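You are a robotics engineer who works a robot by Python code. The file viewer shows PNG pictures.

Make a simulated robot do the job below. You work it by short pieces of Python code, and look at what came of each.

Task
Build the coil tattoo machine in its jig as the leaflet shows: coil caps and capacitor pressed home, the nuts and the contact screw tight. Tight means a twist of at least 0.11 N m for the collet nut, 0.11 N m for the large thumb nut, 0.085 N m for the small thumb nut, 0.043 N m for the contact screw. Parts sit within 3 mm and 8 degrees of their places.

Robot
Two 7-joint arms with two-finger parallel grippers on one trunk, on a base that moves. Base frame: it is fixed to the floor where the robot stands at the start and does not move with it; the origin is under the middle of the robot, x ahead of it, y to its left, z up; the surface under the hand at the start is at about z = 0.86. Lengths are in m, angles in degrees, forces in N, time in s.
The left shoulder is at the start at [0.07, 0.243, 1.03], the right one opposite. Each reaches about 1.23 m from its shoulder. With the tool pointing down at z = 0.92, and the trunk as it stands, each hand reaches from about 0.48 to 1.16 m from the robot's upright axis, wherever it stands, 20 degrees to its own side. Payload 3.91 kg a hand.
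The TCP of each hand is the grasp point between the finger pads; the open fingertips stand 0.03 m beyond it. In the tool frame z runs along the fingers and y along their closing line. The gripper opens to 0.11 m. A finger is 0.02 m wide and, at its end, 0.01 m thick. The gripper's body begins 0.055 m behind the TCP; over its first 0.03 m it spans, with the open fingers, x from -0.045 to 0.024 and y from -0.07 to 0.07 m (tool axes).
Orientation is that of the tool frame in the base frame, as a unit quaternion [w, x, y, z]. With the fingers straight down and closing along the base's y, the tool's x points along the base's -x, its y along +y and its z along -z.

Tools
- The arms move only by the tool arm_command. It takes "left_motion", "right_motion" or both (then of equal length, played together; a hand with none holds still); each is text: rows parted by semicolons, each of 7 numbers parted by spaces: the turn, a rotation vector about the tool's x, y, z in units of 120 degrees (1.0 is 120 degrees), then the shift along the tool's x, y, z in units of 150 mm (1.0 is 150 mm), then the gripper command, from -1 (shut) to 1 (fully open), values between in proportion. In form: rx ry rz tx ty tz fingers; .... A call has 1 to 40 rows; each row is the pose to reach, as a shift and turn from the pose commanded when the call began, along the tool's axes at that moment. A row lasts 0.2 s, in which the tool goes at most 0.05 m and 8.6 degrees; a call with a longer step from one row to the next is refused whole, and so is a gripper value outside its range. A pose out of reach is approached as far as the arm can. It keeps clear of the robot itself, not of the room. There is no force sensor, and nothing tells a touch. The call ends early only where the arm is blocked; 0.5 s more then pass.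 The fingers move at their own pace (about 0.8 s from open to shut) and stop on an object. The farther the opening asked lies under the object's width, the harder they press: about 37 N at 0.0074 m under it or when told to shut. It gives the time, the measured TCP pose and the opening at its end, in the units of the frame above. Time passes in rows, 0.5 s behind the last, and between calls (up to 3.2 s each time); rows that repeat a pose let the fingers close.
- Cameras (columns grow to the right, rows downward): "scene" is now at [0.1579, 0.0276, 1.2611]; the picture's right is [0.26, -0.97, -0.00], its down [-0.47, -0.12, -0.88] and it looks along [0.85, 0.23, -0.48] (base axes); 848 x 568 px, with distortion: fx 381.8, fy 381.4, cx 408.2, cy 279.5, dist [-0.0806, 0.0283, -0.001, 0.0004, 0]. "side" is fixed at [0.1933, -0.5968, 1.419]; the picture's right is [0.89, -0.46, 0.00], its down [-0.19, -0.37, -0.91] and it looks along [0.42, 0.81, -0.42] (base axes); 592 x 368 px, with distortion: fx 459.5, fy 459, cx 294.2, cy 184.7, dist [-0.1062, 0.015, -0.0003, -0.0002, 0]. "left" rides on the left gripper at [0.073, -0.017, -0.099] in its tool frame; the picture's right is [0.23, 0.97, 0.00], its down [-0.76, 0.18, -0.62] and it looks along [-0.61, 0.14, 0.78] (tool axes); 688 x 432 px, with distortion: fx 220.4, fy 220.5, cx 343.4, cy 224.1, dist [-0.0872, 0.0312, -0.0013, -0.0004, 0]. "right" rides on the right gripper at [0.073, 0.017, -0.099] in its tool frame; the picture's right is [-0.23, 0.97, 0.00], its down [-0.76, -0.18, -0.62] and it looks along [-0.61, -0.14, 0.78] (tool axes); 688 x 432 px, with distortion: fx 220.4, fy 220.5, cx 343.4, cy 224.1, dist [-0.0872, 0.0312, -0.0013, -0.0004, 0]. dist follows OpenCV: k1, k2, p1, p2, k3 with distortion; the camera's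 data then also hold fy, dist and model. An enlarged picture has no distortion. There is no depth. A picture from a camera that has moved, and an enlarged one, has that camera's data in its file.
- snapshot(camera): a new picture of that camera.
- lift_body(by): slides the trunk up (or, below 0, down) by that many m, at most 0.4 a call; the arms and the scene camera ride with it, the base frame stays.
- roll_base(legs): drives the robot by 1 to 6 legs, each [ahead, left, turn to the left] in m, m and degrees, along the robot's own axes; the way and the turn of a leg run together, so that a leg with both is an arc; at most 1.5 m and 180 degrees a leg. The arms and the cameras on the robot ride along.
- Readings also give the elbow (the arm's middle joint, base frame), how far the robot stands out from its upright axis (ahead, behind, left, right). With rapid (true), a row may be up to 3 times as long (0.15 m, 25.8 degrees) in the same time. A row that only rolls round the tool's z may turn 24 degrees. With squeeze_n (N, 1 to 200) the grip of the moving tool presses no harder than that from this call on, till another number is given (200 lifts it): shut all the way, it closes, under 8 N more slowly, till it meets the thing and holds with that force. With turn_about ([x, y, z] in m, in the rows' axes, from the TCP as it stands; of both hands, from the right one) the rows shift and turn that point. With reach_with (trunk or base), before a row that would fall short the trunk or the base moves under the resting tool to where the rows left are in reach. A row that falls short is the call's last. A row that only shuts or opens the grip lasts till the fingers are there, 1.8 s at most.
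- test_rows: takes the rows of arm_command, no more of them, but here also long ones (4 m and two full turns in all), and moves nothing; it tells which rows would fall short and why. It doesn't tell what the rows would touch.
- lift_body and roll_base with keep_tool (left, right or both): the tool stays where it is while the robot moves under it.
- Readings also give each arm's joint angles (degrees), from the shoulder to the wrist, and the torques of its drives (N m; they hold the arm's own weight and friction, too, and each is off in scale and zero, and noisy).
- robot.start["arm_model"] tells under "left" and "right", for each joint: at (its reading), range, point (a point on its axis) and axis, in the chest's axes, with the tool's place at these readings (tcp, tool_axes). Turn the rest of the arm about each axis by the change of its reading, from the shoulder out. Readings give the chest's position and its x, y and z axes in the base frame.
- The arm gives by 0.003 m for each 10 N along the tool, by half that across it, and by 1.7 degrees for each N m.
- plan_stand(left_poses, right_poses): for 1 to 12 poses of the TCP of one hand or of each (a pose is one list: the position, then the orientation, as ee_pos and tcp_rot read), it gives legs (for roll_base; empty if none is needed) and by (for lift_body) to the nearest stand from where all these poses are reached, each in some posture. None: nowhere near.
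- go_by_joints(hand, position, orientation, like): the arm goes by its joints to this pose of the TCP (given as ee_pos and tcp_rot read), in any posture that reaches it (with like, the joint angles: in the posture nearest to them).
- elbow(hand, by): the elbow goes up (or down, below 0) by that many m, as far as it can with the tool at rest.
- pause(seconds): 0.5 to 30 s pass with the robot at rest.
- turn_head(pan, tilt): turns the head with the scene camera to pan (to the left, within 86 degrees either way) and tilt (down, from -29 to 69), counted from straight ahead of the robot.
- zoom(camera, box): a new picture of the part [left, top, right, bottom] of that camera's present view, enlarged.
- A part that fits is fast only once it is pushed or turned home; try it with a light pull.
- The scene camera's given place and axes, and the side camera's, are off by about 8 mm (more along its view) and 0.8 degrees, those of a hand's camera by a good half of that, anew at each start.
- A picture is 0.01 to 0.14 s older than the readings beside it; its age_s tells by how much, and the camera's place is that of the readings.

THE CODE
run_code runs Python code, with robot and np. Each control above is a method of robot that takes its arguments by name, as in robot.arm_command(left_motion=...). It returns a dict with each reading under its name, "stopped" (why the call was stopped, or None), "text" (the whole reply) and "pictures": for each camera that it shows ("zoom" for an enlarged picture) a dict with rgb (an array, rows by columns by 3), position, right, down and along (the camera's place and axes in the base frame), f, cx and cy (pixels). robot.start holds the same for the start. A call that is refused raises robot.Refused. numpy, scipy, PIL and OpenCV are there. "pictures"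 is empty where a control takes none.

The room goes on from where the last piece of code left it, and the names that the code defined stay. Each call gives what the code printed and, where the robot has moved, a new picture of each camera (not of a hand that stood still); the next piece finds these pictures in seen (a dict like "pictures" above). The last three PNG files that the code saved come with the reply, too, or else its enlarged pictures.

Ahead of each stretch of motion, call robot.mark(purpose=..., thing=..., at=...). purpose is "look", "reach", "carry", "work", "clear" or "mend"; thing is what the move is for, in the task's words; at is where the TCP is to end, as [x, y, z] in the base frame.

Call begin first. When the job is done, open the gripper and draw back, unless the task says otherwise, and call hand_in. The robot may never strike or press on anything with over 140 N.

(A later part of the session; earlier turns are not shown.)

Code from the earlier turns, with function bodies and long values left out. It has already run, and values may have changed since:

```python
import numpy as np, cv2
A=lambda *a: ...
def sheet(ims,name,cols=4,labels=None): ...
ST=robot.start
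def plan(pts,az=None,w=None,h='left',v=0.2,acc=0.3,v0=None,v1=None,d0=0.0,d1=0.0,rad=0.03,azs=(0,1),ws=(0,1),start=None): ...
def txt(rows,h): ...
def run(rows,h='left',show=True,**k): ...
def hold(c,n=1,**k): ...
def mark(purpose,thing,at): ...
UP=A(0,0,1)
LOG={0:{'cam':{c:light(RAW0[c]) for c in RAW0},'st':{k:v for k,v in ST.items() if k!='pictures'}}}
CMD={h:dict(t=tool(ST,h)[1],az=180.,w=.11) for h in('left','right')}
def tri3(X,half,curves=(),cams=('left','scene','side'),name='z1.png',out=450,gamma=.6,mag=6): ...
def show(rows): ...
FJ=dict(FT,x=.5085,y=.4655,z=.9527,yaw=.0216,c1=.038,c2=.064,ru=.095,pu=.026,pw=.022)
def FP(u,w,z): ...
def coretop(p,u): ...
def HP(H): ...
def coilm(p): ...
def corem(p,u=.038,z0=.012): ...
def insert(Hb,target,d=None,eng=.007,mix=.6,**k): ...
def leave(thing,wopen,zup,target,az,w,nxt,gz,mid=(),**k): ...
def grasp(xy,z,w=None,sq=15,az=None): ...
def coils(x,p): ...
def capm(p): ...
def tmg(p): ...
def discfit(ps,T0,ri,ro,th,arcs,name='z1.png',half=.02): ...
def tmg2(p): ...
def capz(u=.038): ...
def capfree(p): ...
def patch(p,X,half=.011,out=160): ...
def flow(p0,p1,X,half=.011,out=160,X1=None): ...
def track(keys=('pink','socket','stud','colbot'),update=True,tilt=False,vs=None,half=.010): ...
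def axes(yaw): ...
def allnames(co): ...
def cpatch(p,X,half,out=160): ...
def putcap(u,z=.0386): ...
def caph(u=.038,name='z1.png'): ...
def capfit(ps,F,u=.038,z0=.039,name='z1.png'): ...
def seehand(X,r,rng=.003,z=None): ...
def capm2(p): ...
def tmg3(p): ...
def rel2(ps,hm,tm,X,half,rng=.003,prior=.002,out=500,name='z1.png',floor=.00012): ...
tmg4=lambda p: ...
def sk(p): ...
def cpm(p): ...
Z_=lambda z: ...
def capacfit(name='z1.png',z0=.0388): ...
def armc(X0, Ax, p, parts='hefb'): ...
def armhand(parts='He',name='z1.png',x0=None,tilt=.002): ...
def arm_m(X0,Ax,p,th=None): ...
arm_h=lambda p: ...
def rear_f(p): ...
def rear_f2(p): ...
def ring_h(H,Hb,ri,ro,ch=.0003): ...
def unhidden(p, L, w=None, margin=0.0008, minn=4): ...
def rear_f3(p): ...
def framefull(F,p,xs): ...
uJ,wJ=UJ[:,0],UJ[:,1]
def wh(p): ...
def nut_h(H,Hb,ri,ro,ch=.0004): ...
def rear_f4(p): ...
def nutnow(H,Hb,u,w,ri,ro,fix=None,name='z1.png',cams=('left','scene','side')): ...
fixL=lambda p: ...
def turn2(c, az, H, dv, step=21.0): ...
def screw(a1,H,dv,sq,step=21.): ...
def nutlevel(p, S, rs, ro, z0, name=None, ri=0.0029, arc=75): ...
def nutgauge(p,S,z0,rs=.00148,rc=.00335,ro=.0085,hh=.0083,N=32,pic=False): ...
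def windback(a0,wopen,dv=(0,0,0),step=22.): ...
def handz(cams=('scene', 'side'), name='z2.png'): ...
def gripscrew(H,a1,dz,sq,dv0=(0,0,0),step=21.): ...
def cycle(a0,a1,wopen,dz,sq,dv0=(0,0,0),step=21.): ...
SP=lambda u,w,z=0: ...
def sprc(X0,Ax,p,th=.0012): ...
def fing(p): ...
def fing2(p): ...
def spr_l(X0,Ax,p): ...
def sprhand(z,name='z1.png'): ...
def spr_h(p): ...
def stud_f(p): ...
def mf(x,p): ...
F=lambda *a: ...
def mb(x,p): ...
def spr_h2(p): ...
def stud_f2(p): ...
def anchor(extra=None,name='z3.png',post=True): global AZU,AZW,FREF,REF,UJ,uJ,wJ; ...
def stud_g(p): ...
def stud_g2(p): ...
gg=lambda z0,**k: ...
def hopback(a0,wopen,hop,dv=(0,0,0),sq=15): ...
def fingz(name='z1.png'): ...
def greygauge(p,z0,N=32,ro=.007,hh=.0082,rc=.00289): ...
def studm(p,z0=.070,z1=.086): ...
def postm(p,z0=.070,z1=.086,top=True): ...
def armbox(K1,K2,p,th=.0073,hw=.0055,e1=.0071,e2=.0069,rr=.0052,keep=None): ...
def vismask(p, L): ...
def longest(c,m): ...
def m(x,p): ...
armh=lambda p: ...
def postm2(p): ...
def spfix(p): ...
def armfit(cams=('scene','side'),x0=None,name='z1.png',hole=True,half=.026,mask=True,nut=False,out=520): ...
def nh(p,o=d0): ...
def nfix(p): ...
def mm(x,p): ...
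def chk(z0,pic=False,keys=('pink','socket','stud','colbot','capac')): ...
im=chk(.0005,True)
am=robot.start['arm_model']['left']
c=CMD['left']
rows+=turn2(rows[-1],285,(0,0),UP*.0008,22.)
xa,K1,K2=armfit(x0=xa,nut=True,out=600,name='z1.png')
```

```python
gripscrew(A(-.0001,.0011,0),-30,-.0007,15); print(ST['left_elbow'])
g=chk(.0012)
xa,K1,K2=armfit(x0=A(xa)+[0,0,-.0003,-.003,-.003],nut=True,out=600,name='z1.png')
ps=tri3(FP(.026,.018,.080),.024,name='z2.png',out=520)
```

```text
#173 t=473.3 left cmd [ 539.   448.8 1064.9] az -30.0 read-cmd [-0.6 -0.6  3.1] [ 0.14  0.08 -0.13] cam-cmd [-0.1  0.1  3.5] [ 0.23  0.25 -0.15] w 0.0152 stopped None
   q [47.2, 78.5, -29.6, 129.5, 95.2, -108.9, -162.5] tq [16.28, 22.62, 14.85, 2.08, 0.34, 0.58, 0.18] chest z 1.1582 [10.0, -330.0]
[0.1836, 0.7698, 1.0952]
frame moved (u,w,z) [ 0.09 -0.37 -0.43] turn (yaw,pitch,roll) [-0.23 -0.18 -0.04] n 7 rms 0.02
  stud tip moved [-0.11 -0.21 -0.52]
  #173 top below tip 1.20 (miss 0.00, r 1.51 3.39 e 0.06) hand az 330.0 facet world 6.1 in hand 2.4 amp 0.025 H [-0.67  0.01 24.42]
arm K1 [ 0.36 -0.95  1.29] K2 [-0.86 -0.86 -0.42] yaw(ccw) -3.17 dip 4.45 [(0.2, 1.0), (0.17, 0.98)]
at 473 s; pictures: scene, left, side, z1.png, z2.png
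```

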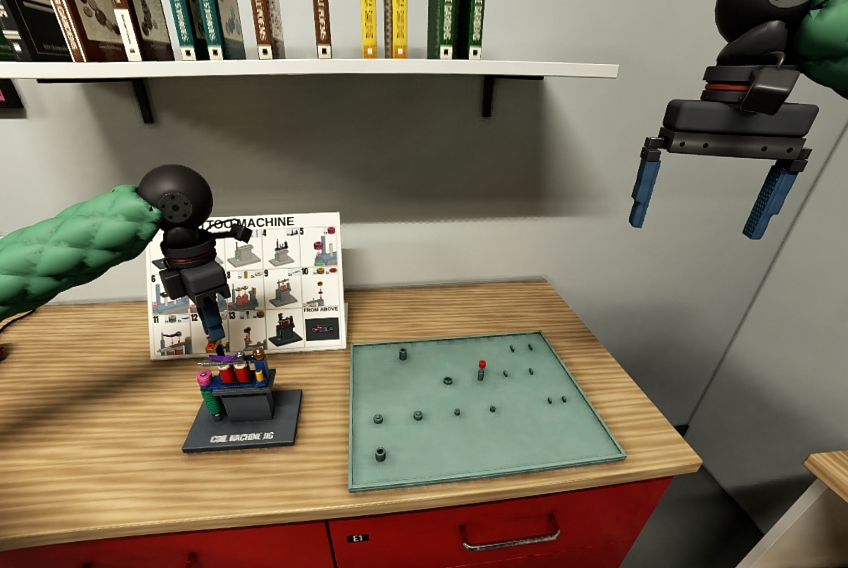

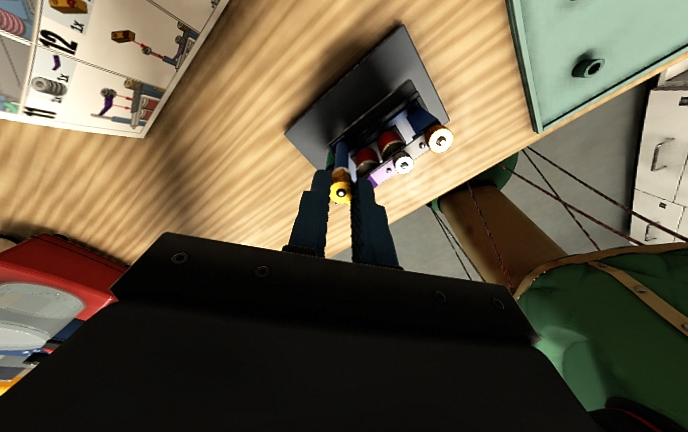

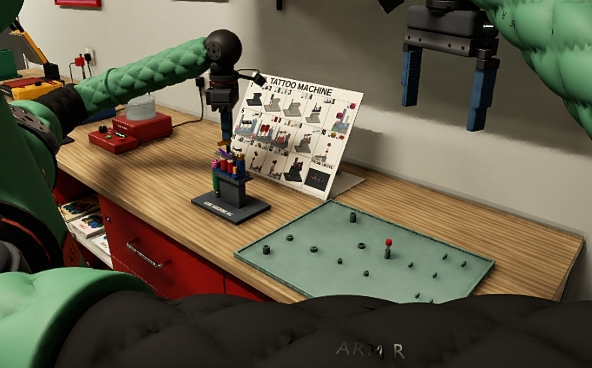

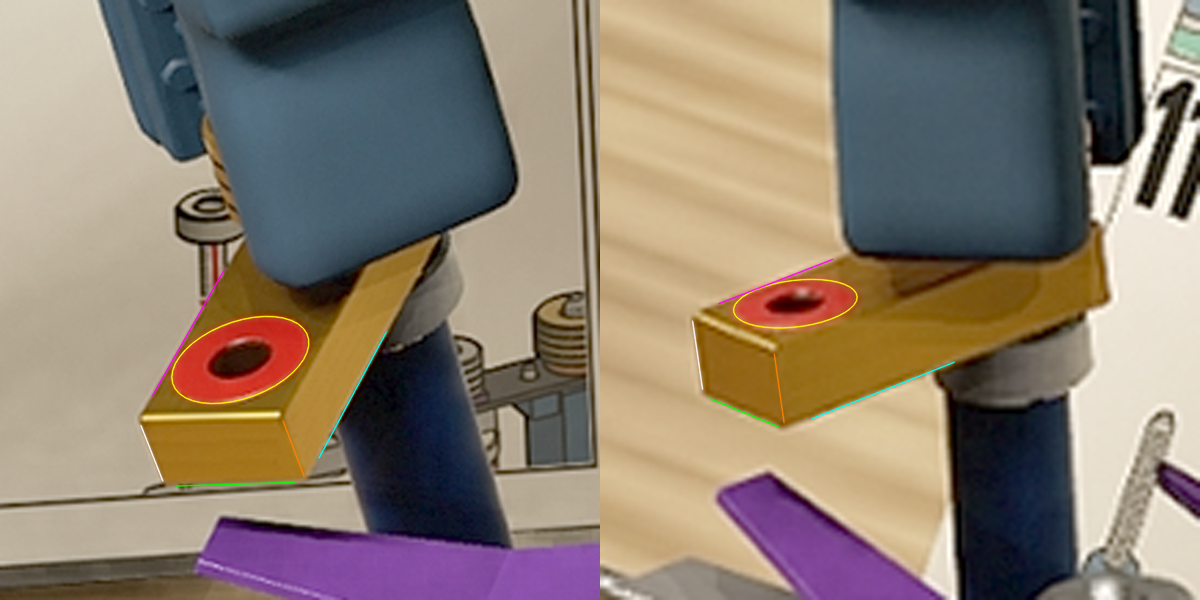

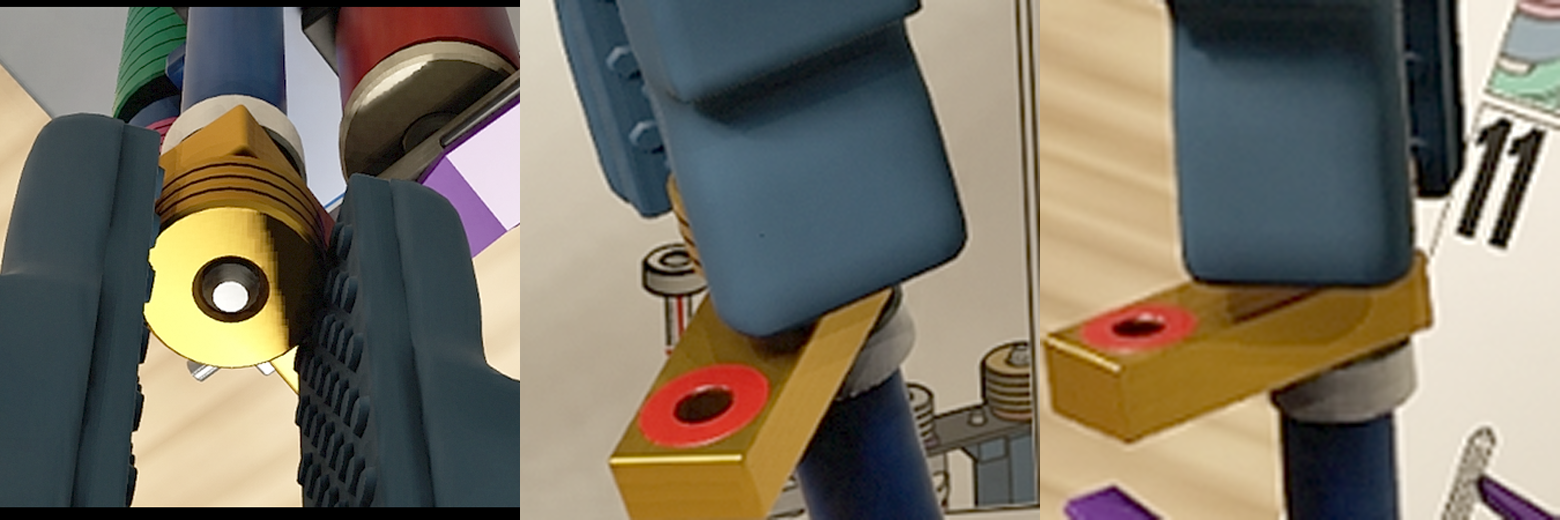

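```python
windback(285,.024,UP*.0001)
g=chk(.0012)
Hc=A(g[1][0]+.0003,g[1][1]+.0002,0)*.7; print('centre by',Hc*1e3)
gripscrew(Hc,-30,-.0007,17); print(ST['left_elbow'])
g=chk(.0019)
xa,K1,K2=armfit(x0=A(xa)+[0,0,-.0003,0,-.003],nut=True,out=600,name='z1.png')
ps=tri3(FP(.026,.018,.080),.024,name='z2.png',out=520)
```

```text
#174 t=477.6 left cmd [ 539.   448.8 1065. ] az 285.0 read-cmd [-1.1 -0.8  1.2] [-0.14 -0.18  0.11] cam-cmd [-0.8 -0.3  1.3] [-0.13 -0.17 -0.03] w 0.0244 stopped None
   q [50.5, 79.9, -33.7, 129.6, 95.7, -106.8, 152.3] tq [15.92, 22.3, 15.2, 0.32, -0.08, -0.03, 0.14] chest z 1.158 [320.0, -20.0]
frame moved (u,w,z) [ 0.1  -0.47 -0.45] turn (yaw,pitch,roll) [-0.18 -0.26 -0.01] n 7 rms 0.02
  stud tip moved [-0.24 -0.37 -0.57]
  #174 top below tip 1.22 (miss 0.02, r 1.52 3.44 e 0.08) hand az 285.0 facet world 5.6 in hand 1.9 amp 0.027 H [-1.78  0.34 24.59]
centre by [-1.0346  0.3805  0.    ]
#175 t=482.3 left cmd [ 538.4  449.7 1064.3] az -30.0 read-cmd [-0.1  0.2  0.8] [ 0.14  0.08 -0.13] cam-cmd [-1.6 -0.1  1. ] [ 0.25  0.28 -0.24] w 0.0151 stopped None
   q [46.7, 78.6, -29.2, 129.5, 95.1, -108.9, -162.7] tq [17.0, 24.2, 15.79, 1.12, -0.03, -0.31, 0.33] chest z 1.1579 [10.0, -330.0]
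[0.1834, 0.7661, 1.0926]
frame moved (u,w,z) [-0.63 -0.46 -0.36] turn (yaw,pitch,roll) [-0.26 -0.12 -0.13] n 7 rms 0.03
  stud tip moved [-0.73 -0.15 -0.46]
  #175 top below tip 1.91 (miss 0.01, r 1.51 3.41 e 0.07) hand az 330.0 facet world 5.2 in hand 1.5 amp 0.027 H [-0.63  0.1  24.47]
arm K1 [-0.1  -0.02  0.66] K2 [-1.46  0.02  0.3 ] yaw(ccw) -3.53 dip 0.94 [(0.21, 1.0), (0.12, 1.0)]
at 482 s; pictures: scene, side, z1.png, z2.png
```

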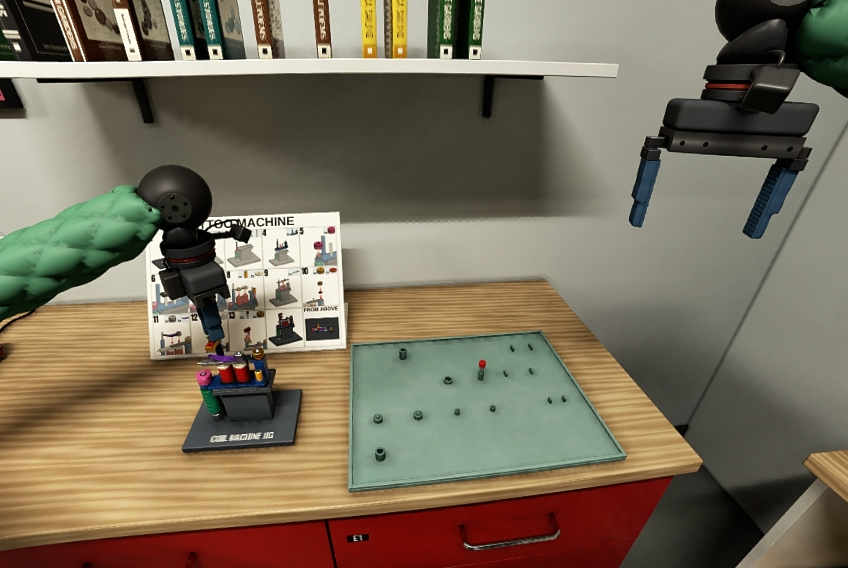

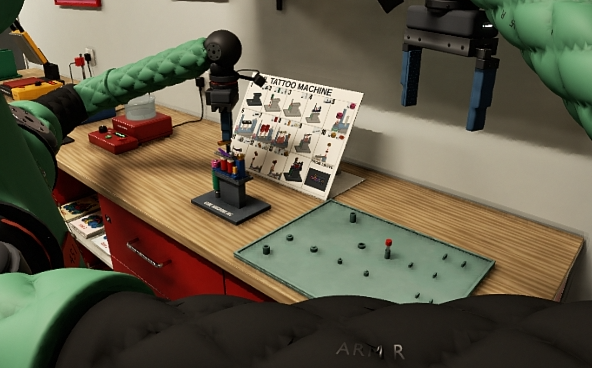

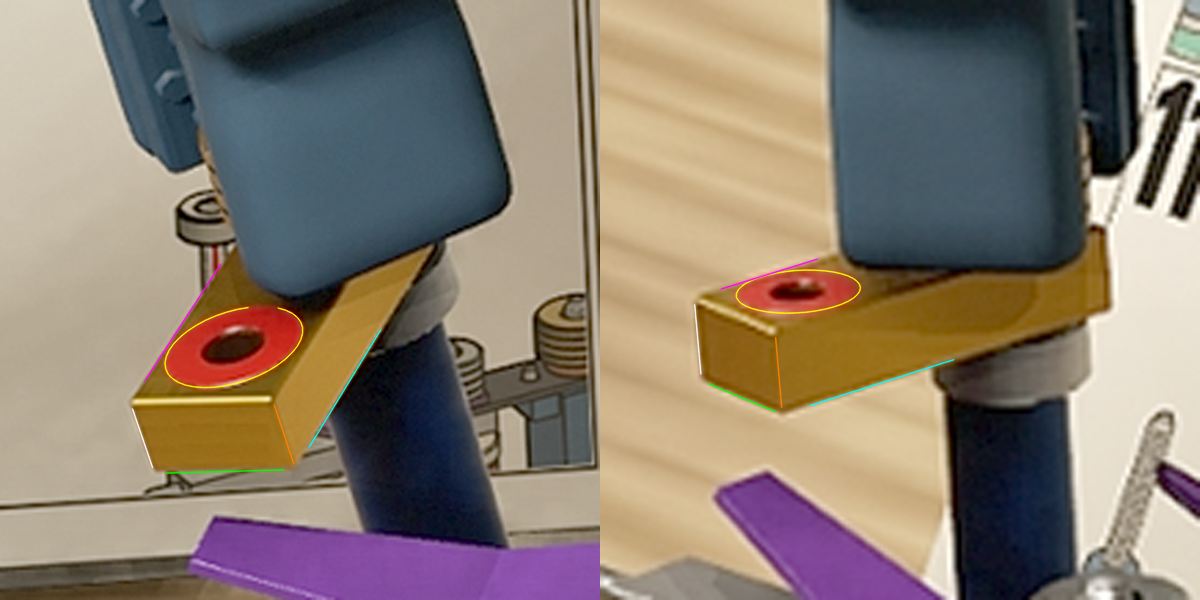

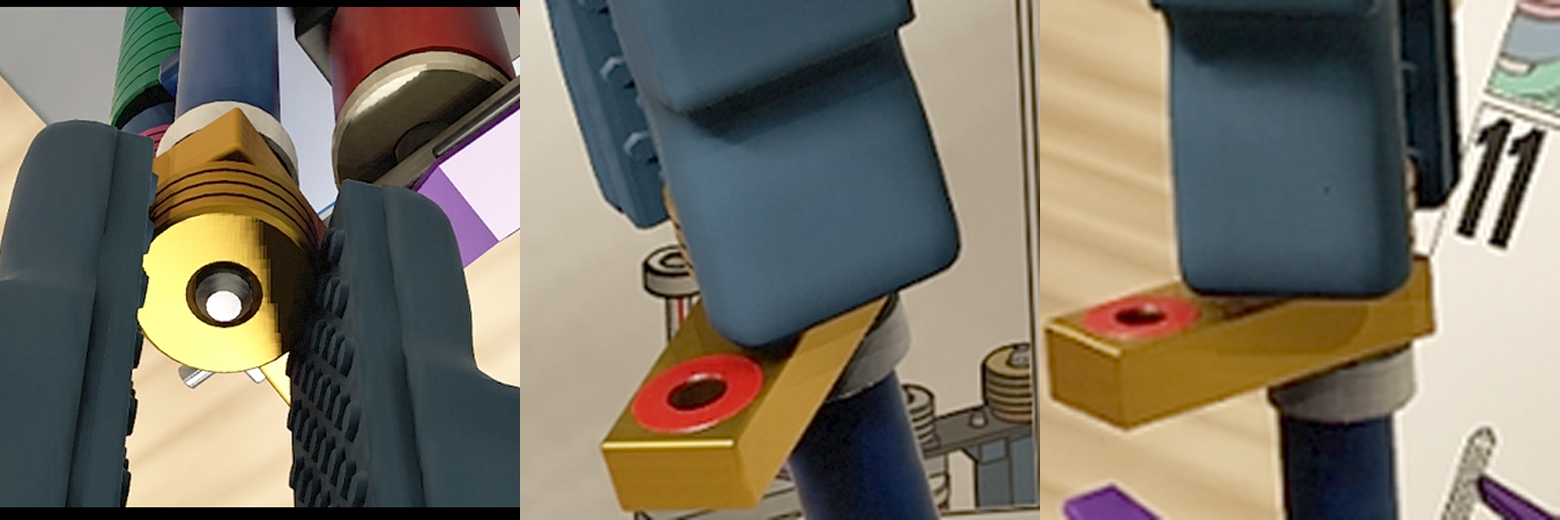

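```python
windback(205,.024,UP*.0001)
g=chk(.0019)
Hc=A(g[1][0]+.0003,g[1][1]+.0001,0)*.7; print('centre by',Hc*1e3)
gripscrew(Hc,80,-.0003,24); print(ST['left_elbow'])
g=chk(.0022)
xa,K1,K2=armfit(x0=A(xa)+[0,0,-.0001,0,-.001],nut=True,out=600,name='z1.png')
ps=tri3(FP(.026,.018,.080),.024,name='z2.png',out=520)
```

```text
#176 t=486.1 left cmd [ 538.4  449.7 1064.4] az 205.0 read-cmd [-2.4 -0.2  3.2] [-0.02  0.11  0.29] cam-cmd [-1.9 -1.4  2.2] [0.13 0.07 0.19] w 0.024 stopped None
   q [49.0, 79.4, -32.1, 129.6, 95.5, -107.7, 72.6] tq [16.87, 23.12, 15.08, 0.44, -0.01, -0.17, 0.19] chest z 1.1589 [240.0, -100.0]
frame moved (u,w,z) [-0.65 -0.57 -0.47] turn (yaw,pitch,roll) [-0.22 -0.23 -0.2 ] n 7 rms 0.02
  stud tip moved [-0.93 -0.16 -0.64]
  #176 top below tip 3.21 (miss 0.34, r 1.15 3.35 e 0.00) hand az 205.0 facet world 10.9 in hand 8.4 amp 0.019 H [ 2.46  0.3  26.05]
centre by [1.9326 0.2822 0.    ]
#177 t=489.0 left cmd [ 536.5  449.1 1064.1] az 80.0 read-cmd [-1.2  2.2  4.1] [ 0.54 -0.29  0.34] cam-cmd [1.7 1.4 4.2] [ 0.33 -0.23  0.23] w 0.0153 stopped None
   q [48.3, 79.5, -31.1, 129.8, 95.1, -108.0, -52.4] tq [13.28, 20.41, 11.25, 3.11, 1.05, 0.4, 0.13] chest z 1.1584 [120.0, -220.0]
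[0.181, 0.7733, 1.1058]
frame moved (u,w,z) [ 0.3  -1.04 -0.85] turn (yaw,pitch,roll) [-0.16 -0.66  0.1 ] n 6 rms 0.1
  stud tip moved [-0.67 -1.14 -1.08]
  #177 top below tip 2.14 (miss 0.03, r 1.50 3.40 e 0.10) hand az 80.0 facet world 1.7 in hand 0.5 amp 0.025 H [-2.74 -0.03 25.12]
arm K1 [ 0.24 -2.43  1.44] K2 [-1.02 -2.39  0.8 ] yaw(ccw) -3.28 dip 1.65 [(0.23, 1.0), (0.16, 1.0)]
at 489 s; pictures: scene, left, side, z1.png, z2.png
```

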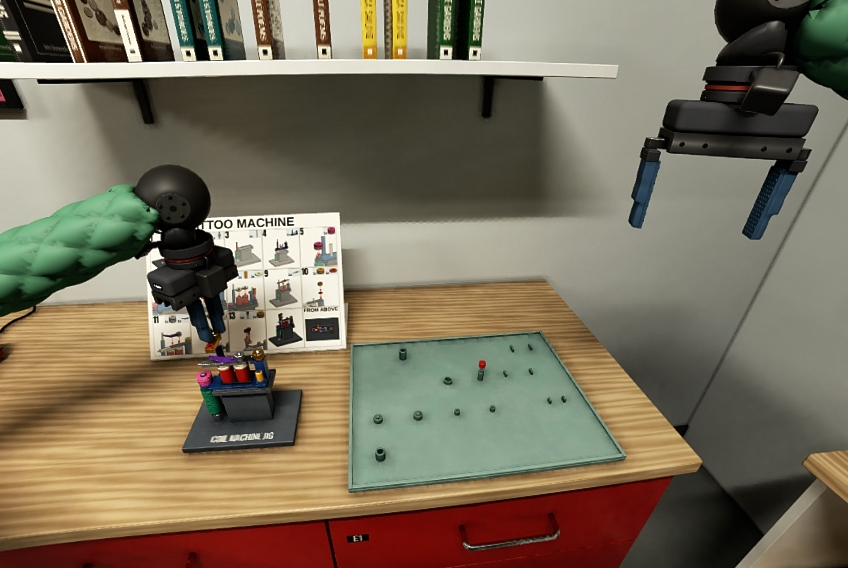

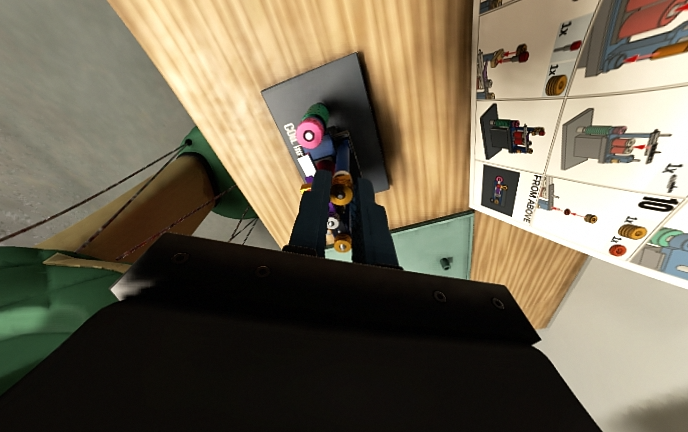

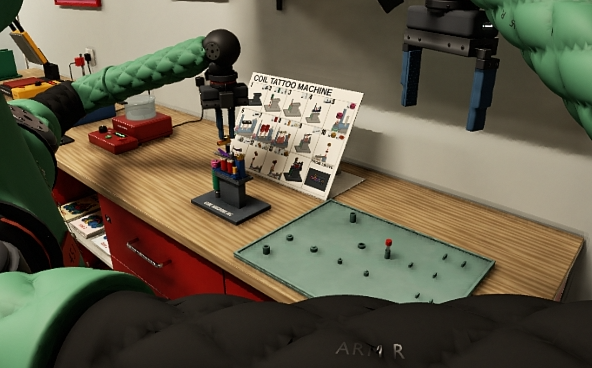

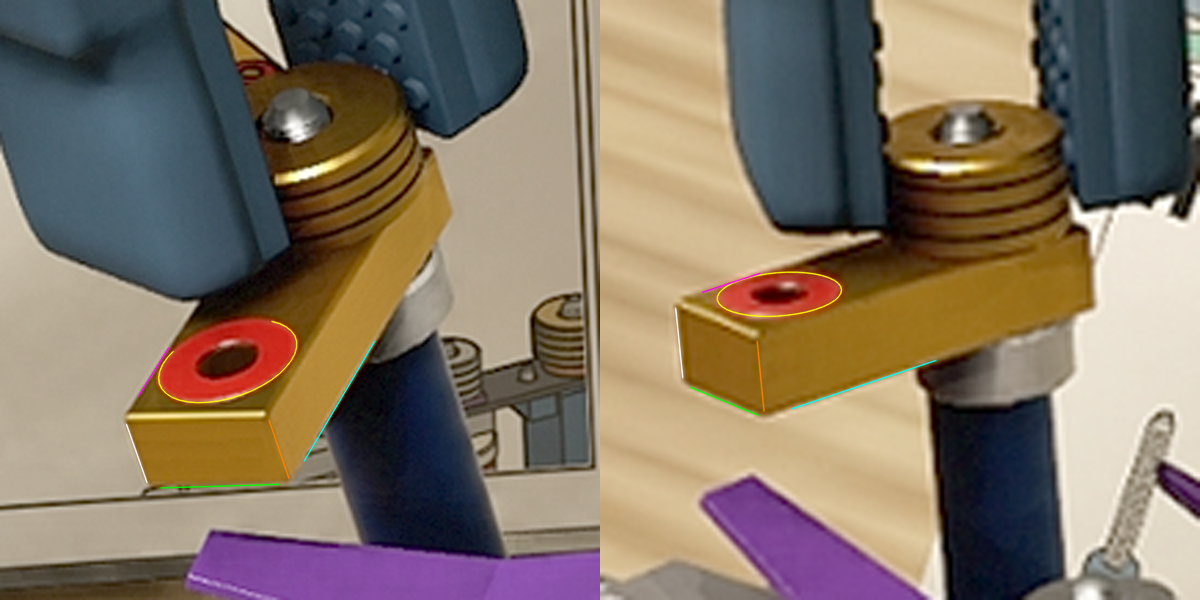

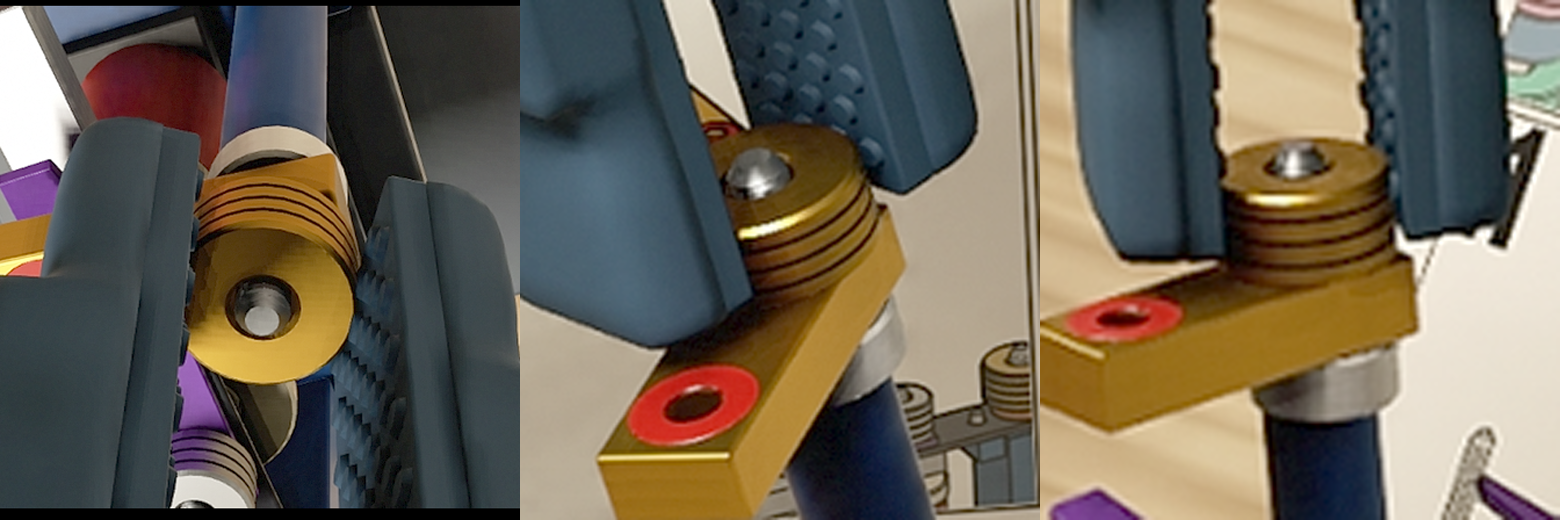

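```python
c=CMD['left']; rows=hold(c,1,w=.024); rows+=turn2(rows[-1],110,(0,0),A(.0019,.0003,.0001),12.); rows+=hold(rows[-1],1); run(rows,squeeze_n=15)
im=chk(.0022,True); sheet([im],'z3.png',1)
xa,K1,K2=armfit(x0=[0,0,.0006,-.0035,0],nut=True,out=600,name='z1.png')
```

```text
#178 t=490.9 left cmd [ 538.4  449.4 1064.2] az 110.0 read-cmd [-1.3 -0.1  2.4] [-0.09  0.07  0.11] cam-cmd [-1.4 -0.   1.7] [-0.26  0.07  0.02] w 0.0251 stopped None
   q [48.4, 79.3, -31.4, 129.5, 95.5, -107.7, -22.7] tq [16.07, 23.75, 15.52, 1.09, -0.01, -0.06, 0.14] chest z 1.1583 [150.0, -190.0]
frame moved (u,w,z) [ 0.16 -0.09 -0.15] turn (yaw,pitch,roll) [-0.14 -0.06  0.18] n 7 rms 0.04
  stud tip moved [ 0.12 -0.31 -0.11]
  #178 top below tip 2.19 (miss 0.00, r 1.50 3.40 e 0.06) hand az 110.0 facet world 2.3 in hand 4.8 amp 0.027 H [-0.4   0.05 24.3 ]
arm K1 [ 0.39 -0.01  0.58] K2 [-0.99  0.02  0.51] yaw(ccw) -3.61 dip 0.17 [(0.21, 1.0), (0.18, 1.0)]
at 491 s; pictures: scene, left, side, z3.png, z1.png
```

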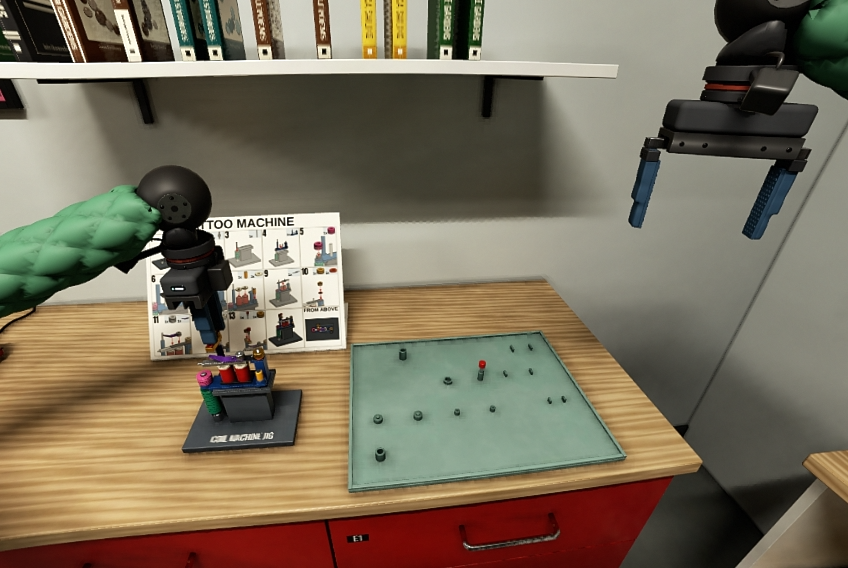

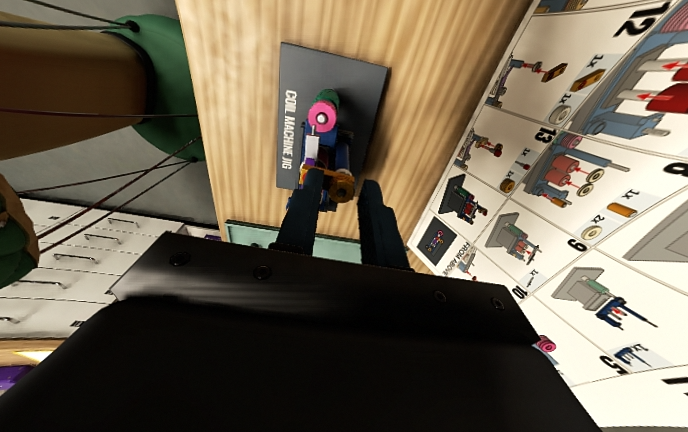

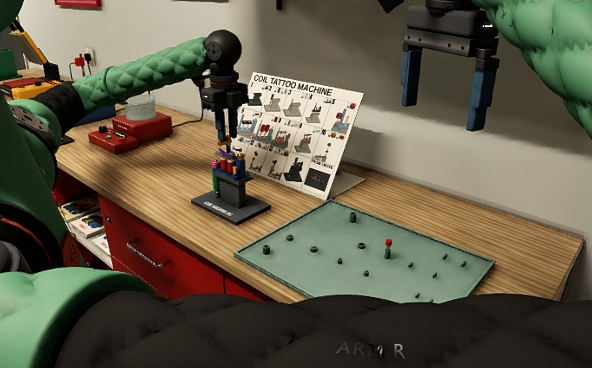

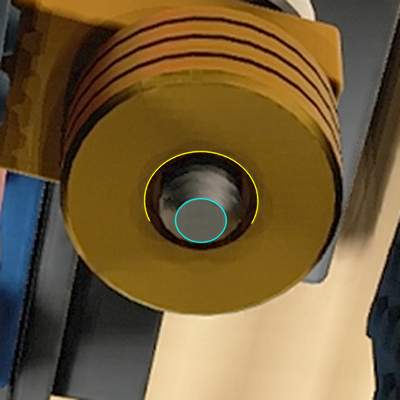

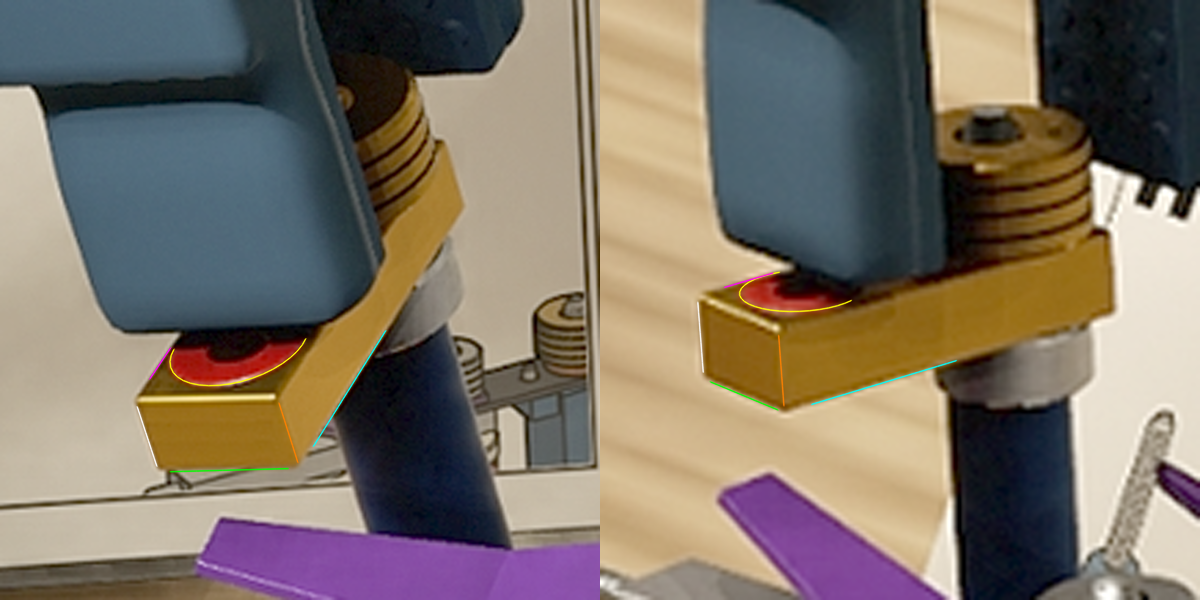

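```python
gripscrew(A(0,0,0),50,-.0001,27,step=12)
im=chk(.0023,True); sheet([im],'z3.png',1)
xa,K1,K2=armfit(x0=xa,nut=True,out=600,name='z1.png')
```

```text
#179 t=494.0 left cmd [ 538.4  449.4 1064.1] az 50.0 read-cmd [-1.5 -0.6  2. ] [-0.16 -0.2   0.16] cam-cmd [-1.6 -0.7  0.7] [-0.17 -0.2   0.19] w 0.0155 stopped None
   q [48.1, 79.5, -31.1, 129.7, 95.4, -107.4, -82.5] tq [14.56, 24.35, 13.8, 1.28, 0.19, -0.95, 0.14] chest z 1.1582 [90.0, -250.0]
frame moved (u,w,z) [-0.   -0.6  -0.38] turn (yaw,pitch,roll) [-0.28 -0.33  0.1 ] n 7 rms 0.05
  stud tip moved [-0.41 -0.64 -0.48]
  #179 top below tip 2.17 (miss 0.00, r 1.51 3.40 e 0.04) hand az 50.0 facet world 3.1 in hand 9.4 amp 0.029 H [ 0.06  0.07 24.55]
arm K1 [ 0.48 -0.55  0.84] K2 [-1.47 -0.47  0.55] yaw(ccw) -5.08 dip 0.74 [(0.14, 1.0), (0.15, 1.0)]
at 494 s; pictures: scene, left, side, z3.png, z1.png
```

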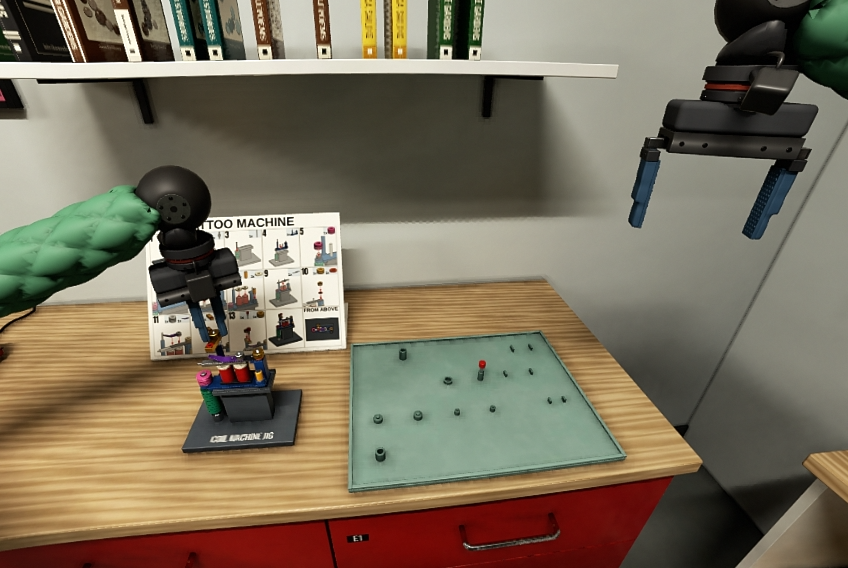

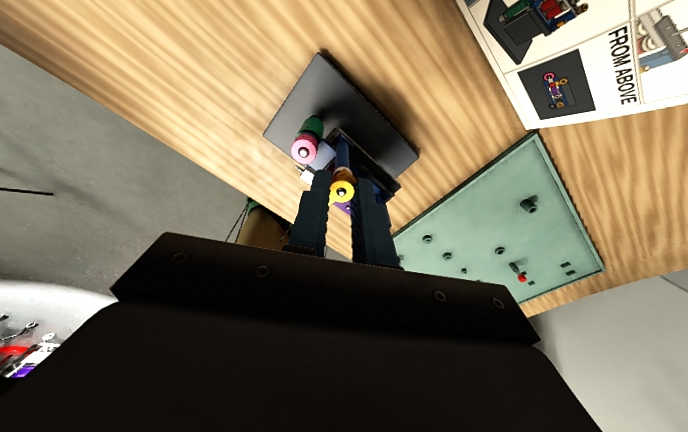

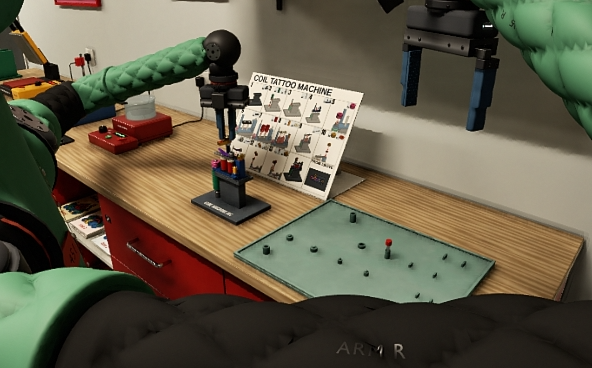

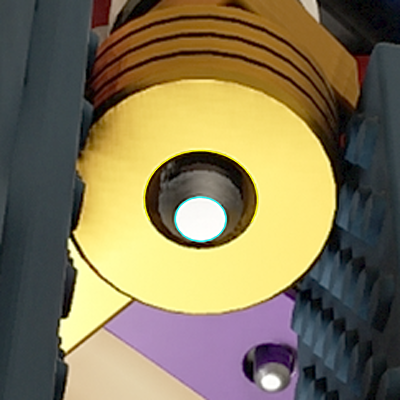

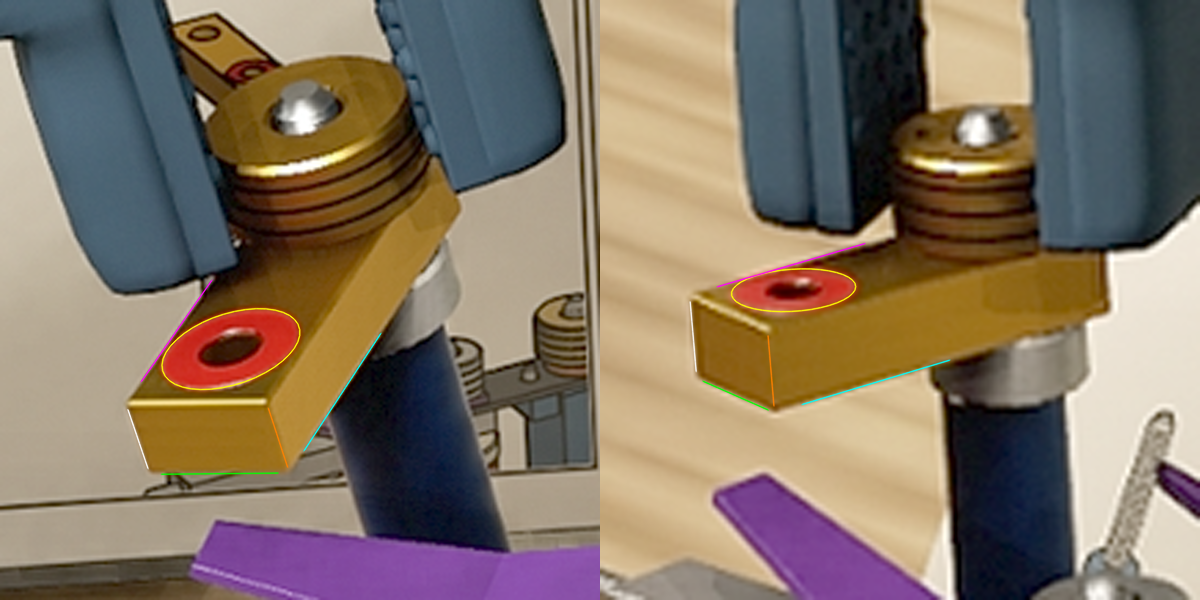

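```python
screw(33,A(0,0,0),(0,0,0),30,step=8)
im=chk(.0023,True); sheet([im],'z3.png',1)
xa,K1,K2=armfit(x0=xa,nut=True,out=600,name='z1.png')
```

```text
#180 t=495.1 left cmd [ 538.4  449.4 1064.1] az 33.0 read-cmd [-1.1 -0.1  1.9] [-0.25  0.04  0.24] cam-cmd [-0.4  0.2  0.7] [-0.19 -0.06  0.13] w 0.0156 stopped None
   q [47.8, 79.3, -30.7, 129.6, 95.4, -107.8, -99.5] tq [16.45, 23.84, 15.84, 0.46, -0.31, -0.4, 0.01] chest z 1.1581 [70.0, -270.0]
frame moved (u,w,z) [-0.77 -0.37 -0.19] turn (yaw,pitch,roll) [-0.43 -0.03 -0.1 ] n 7 rms 0.04
  stud tip moved [-0.65 -0.03 -0.24]
  #180 top below tip 2.15 (miss 0.00, r 1.52 3.38 e 0.06) hand az 33.0 facet world 5.1 in hand 5.9 amp 0.028 H [ 0.82  0.05 24.3 ]
arm K1 [0.12 0.49 0.66] K2 [-2.19  0.6   0.49] yaw(ccw) -6.02 dip 0.47 [(0.18, 1.0), (0.14, 0.98)]
at 495 s; pictures: scene, left, side, z3.png, z1.png
```

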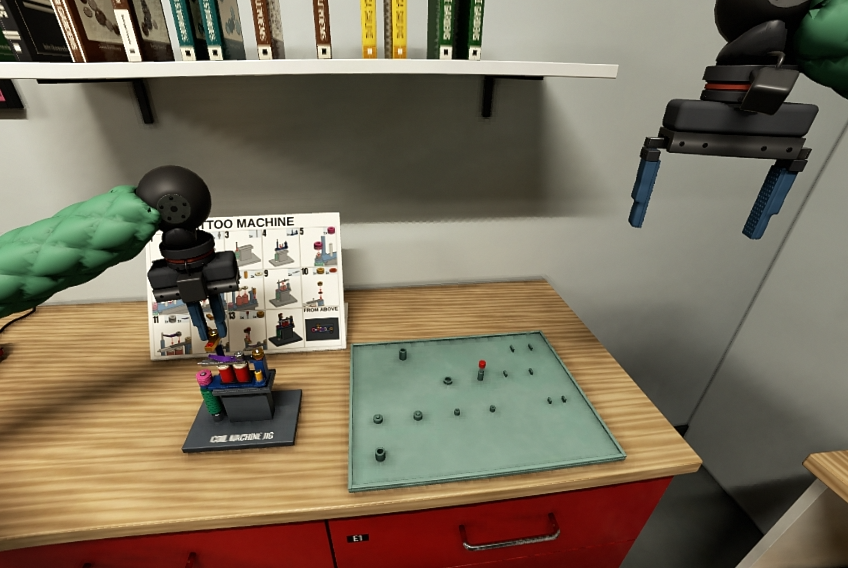

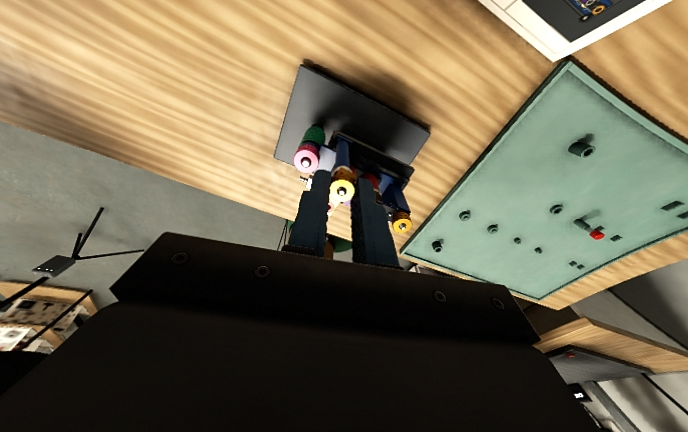

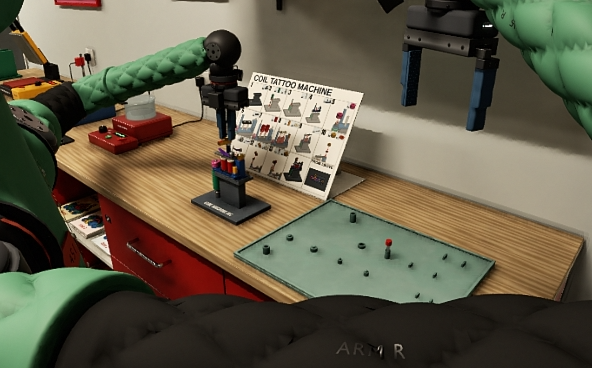

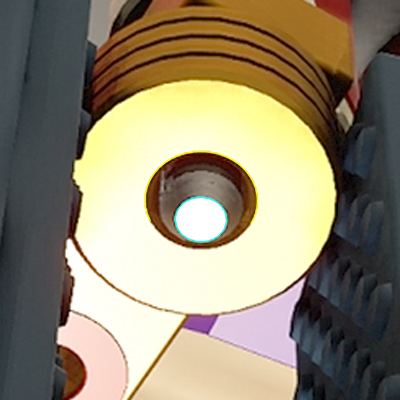

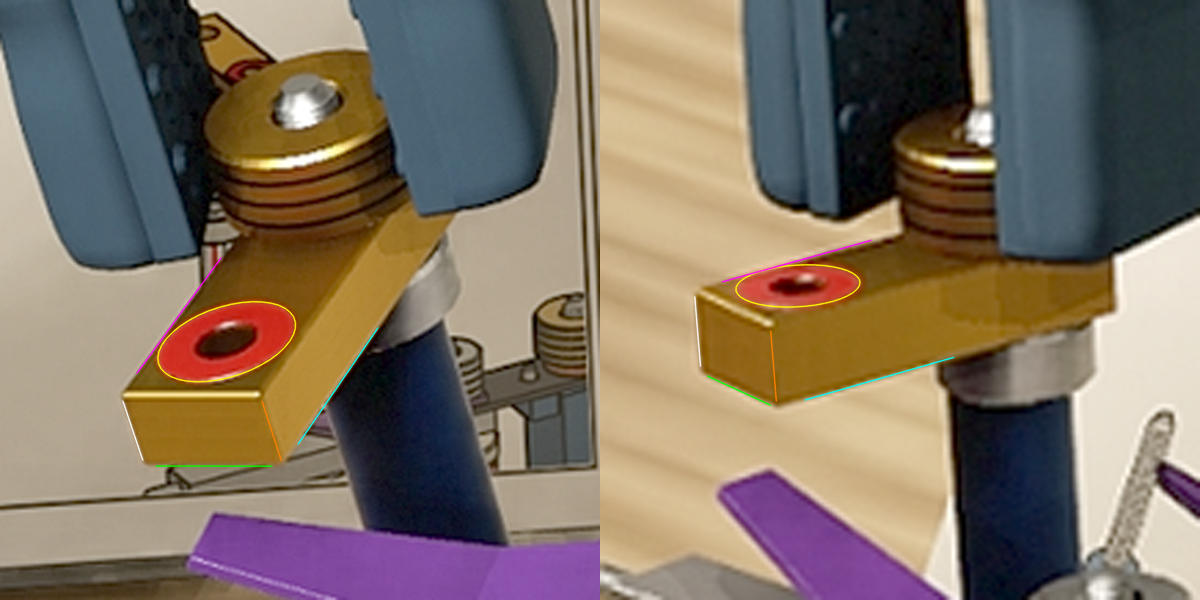

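```python
x=track(('pink','socket','stud','colbot','capac'),update=True); ST_=FP(.026,.022,.0905); AZU=FJ['yaw']*1e3+180; print(AZU)
cN=dict(CMD['left'])
mark('mend','contact arm',cN['t']-wJ*.0215-UP*.0085)
rows=turn2(cN,88,(0,0),UP*.0001,14.); rows+=hold(rows[-1],1); run(rows,squeeze_n=30)
g=chk(.0021)
rows=hold(CMD['left'],1,w=.025); rows+=turn2(rows[-1],AZU+2,(0,0),(0,0,0),22.)
t0=rows[-1]['t']; t1=t0-wJ*.0215+uJ*.0005
rows+=plan([t1,t1-UP*.0085],start=rows[-1],v=.05,acc=.15,rad=.004); show(rows); run(rows,squeeze_n=15)
xa,K1,K2=armfit(x0=[0,0,.0006,-.005,0],nut=True,out=600,name='z1.png')
ps=tri3(FP(.026,.010,.080),.03,name='z2.png',out=520)
```

```text
frame moved (u,w,z) [-0.74 -0.25 -0.12] turn (yaw,pitch,roll) [-0.54] n 7 rms 0.04
  from ref [-0.34  0.27  0.  ] -0.21
200.83884647005382
#181 t=496.4 left cmd [ 538.4  449.4 1064.2] az 88.0 read-cmd [-0.2 -0.   1.6] [-0.24  0.09  0.06] cam-cmd [-1.6  1.2  1. ] [-0.25  0.23  0.07] w 0.0149 stopped None
   q [48.2, 79.4, -31.2, 129.4, 95.6, -107.6, -44.9] tq [15.3, 23.63, 14.06, -0.57, -0.44, -0.29, 0.09] chest z 1.1579 [120.0, -210.0]
frame moved (u,w,z) [0.89 0.55 0.14] turn (yaw,pitch,roll) [ 0.62 -0.02  0.3 ] n 7 rms 0.03
  stud tip moved [ 0.62 -0.18  0.25]
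  #181 top below tip 2.20 (miss 0.01, r 1.51 3.39 e 0.08) hand az 88.0 facet world 7.7 in hand 9.7 amp 0.028 H [-0.09 -0.02 23.95]
13 [27,23,1034] [27,23,1034] [27,23,1034] [27,23,1034] [27,23,1034] [27,23,1034] [27,23,1034] [27,23,1034] [27,21,1034] [27,14,1034] [27,5,1034] [27,2,1028] [27,2,1026]
#182 t=499.5 left cmd [ 518.5  441.2 1055.7] az 202.8 read-cmd [-1.5 -1.9  0.7] [-0.16  0.2  -0.11] cam-cmd [-1.  -2.3  0.8] [-0.08  0.07 -0.26] w 0.0247 stopped None
   q [47.9, 81.7, -32.9, 132.4, 96.1, -104.9, 71.3] tq [15.32, 23.41, 15.13, 0.66, -0.03, -0.11, 0.25] chest z 1.1611 [240.0, -100.0]
arm K1 [ 0.25 -0.16  0.43] K2 [-0.78 -0.13  0.34] yaw(ccw) -2.68 dip 0.22 [(0.26, 1.0), (0.37, 1.0)]
at 500 s; pictures: scene, left, side, z1.png, z2.png
```

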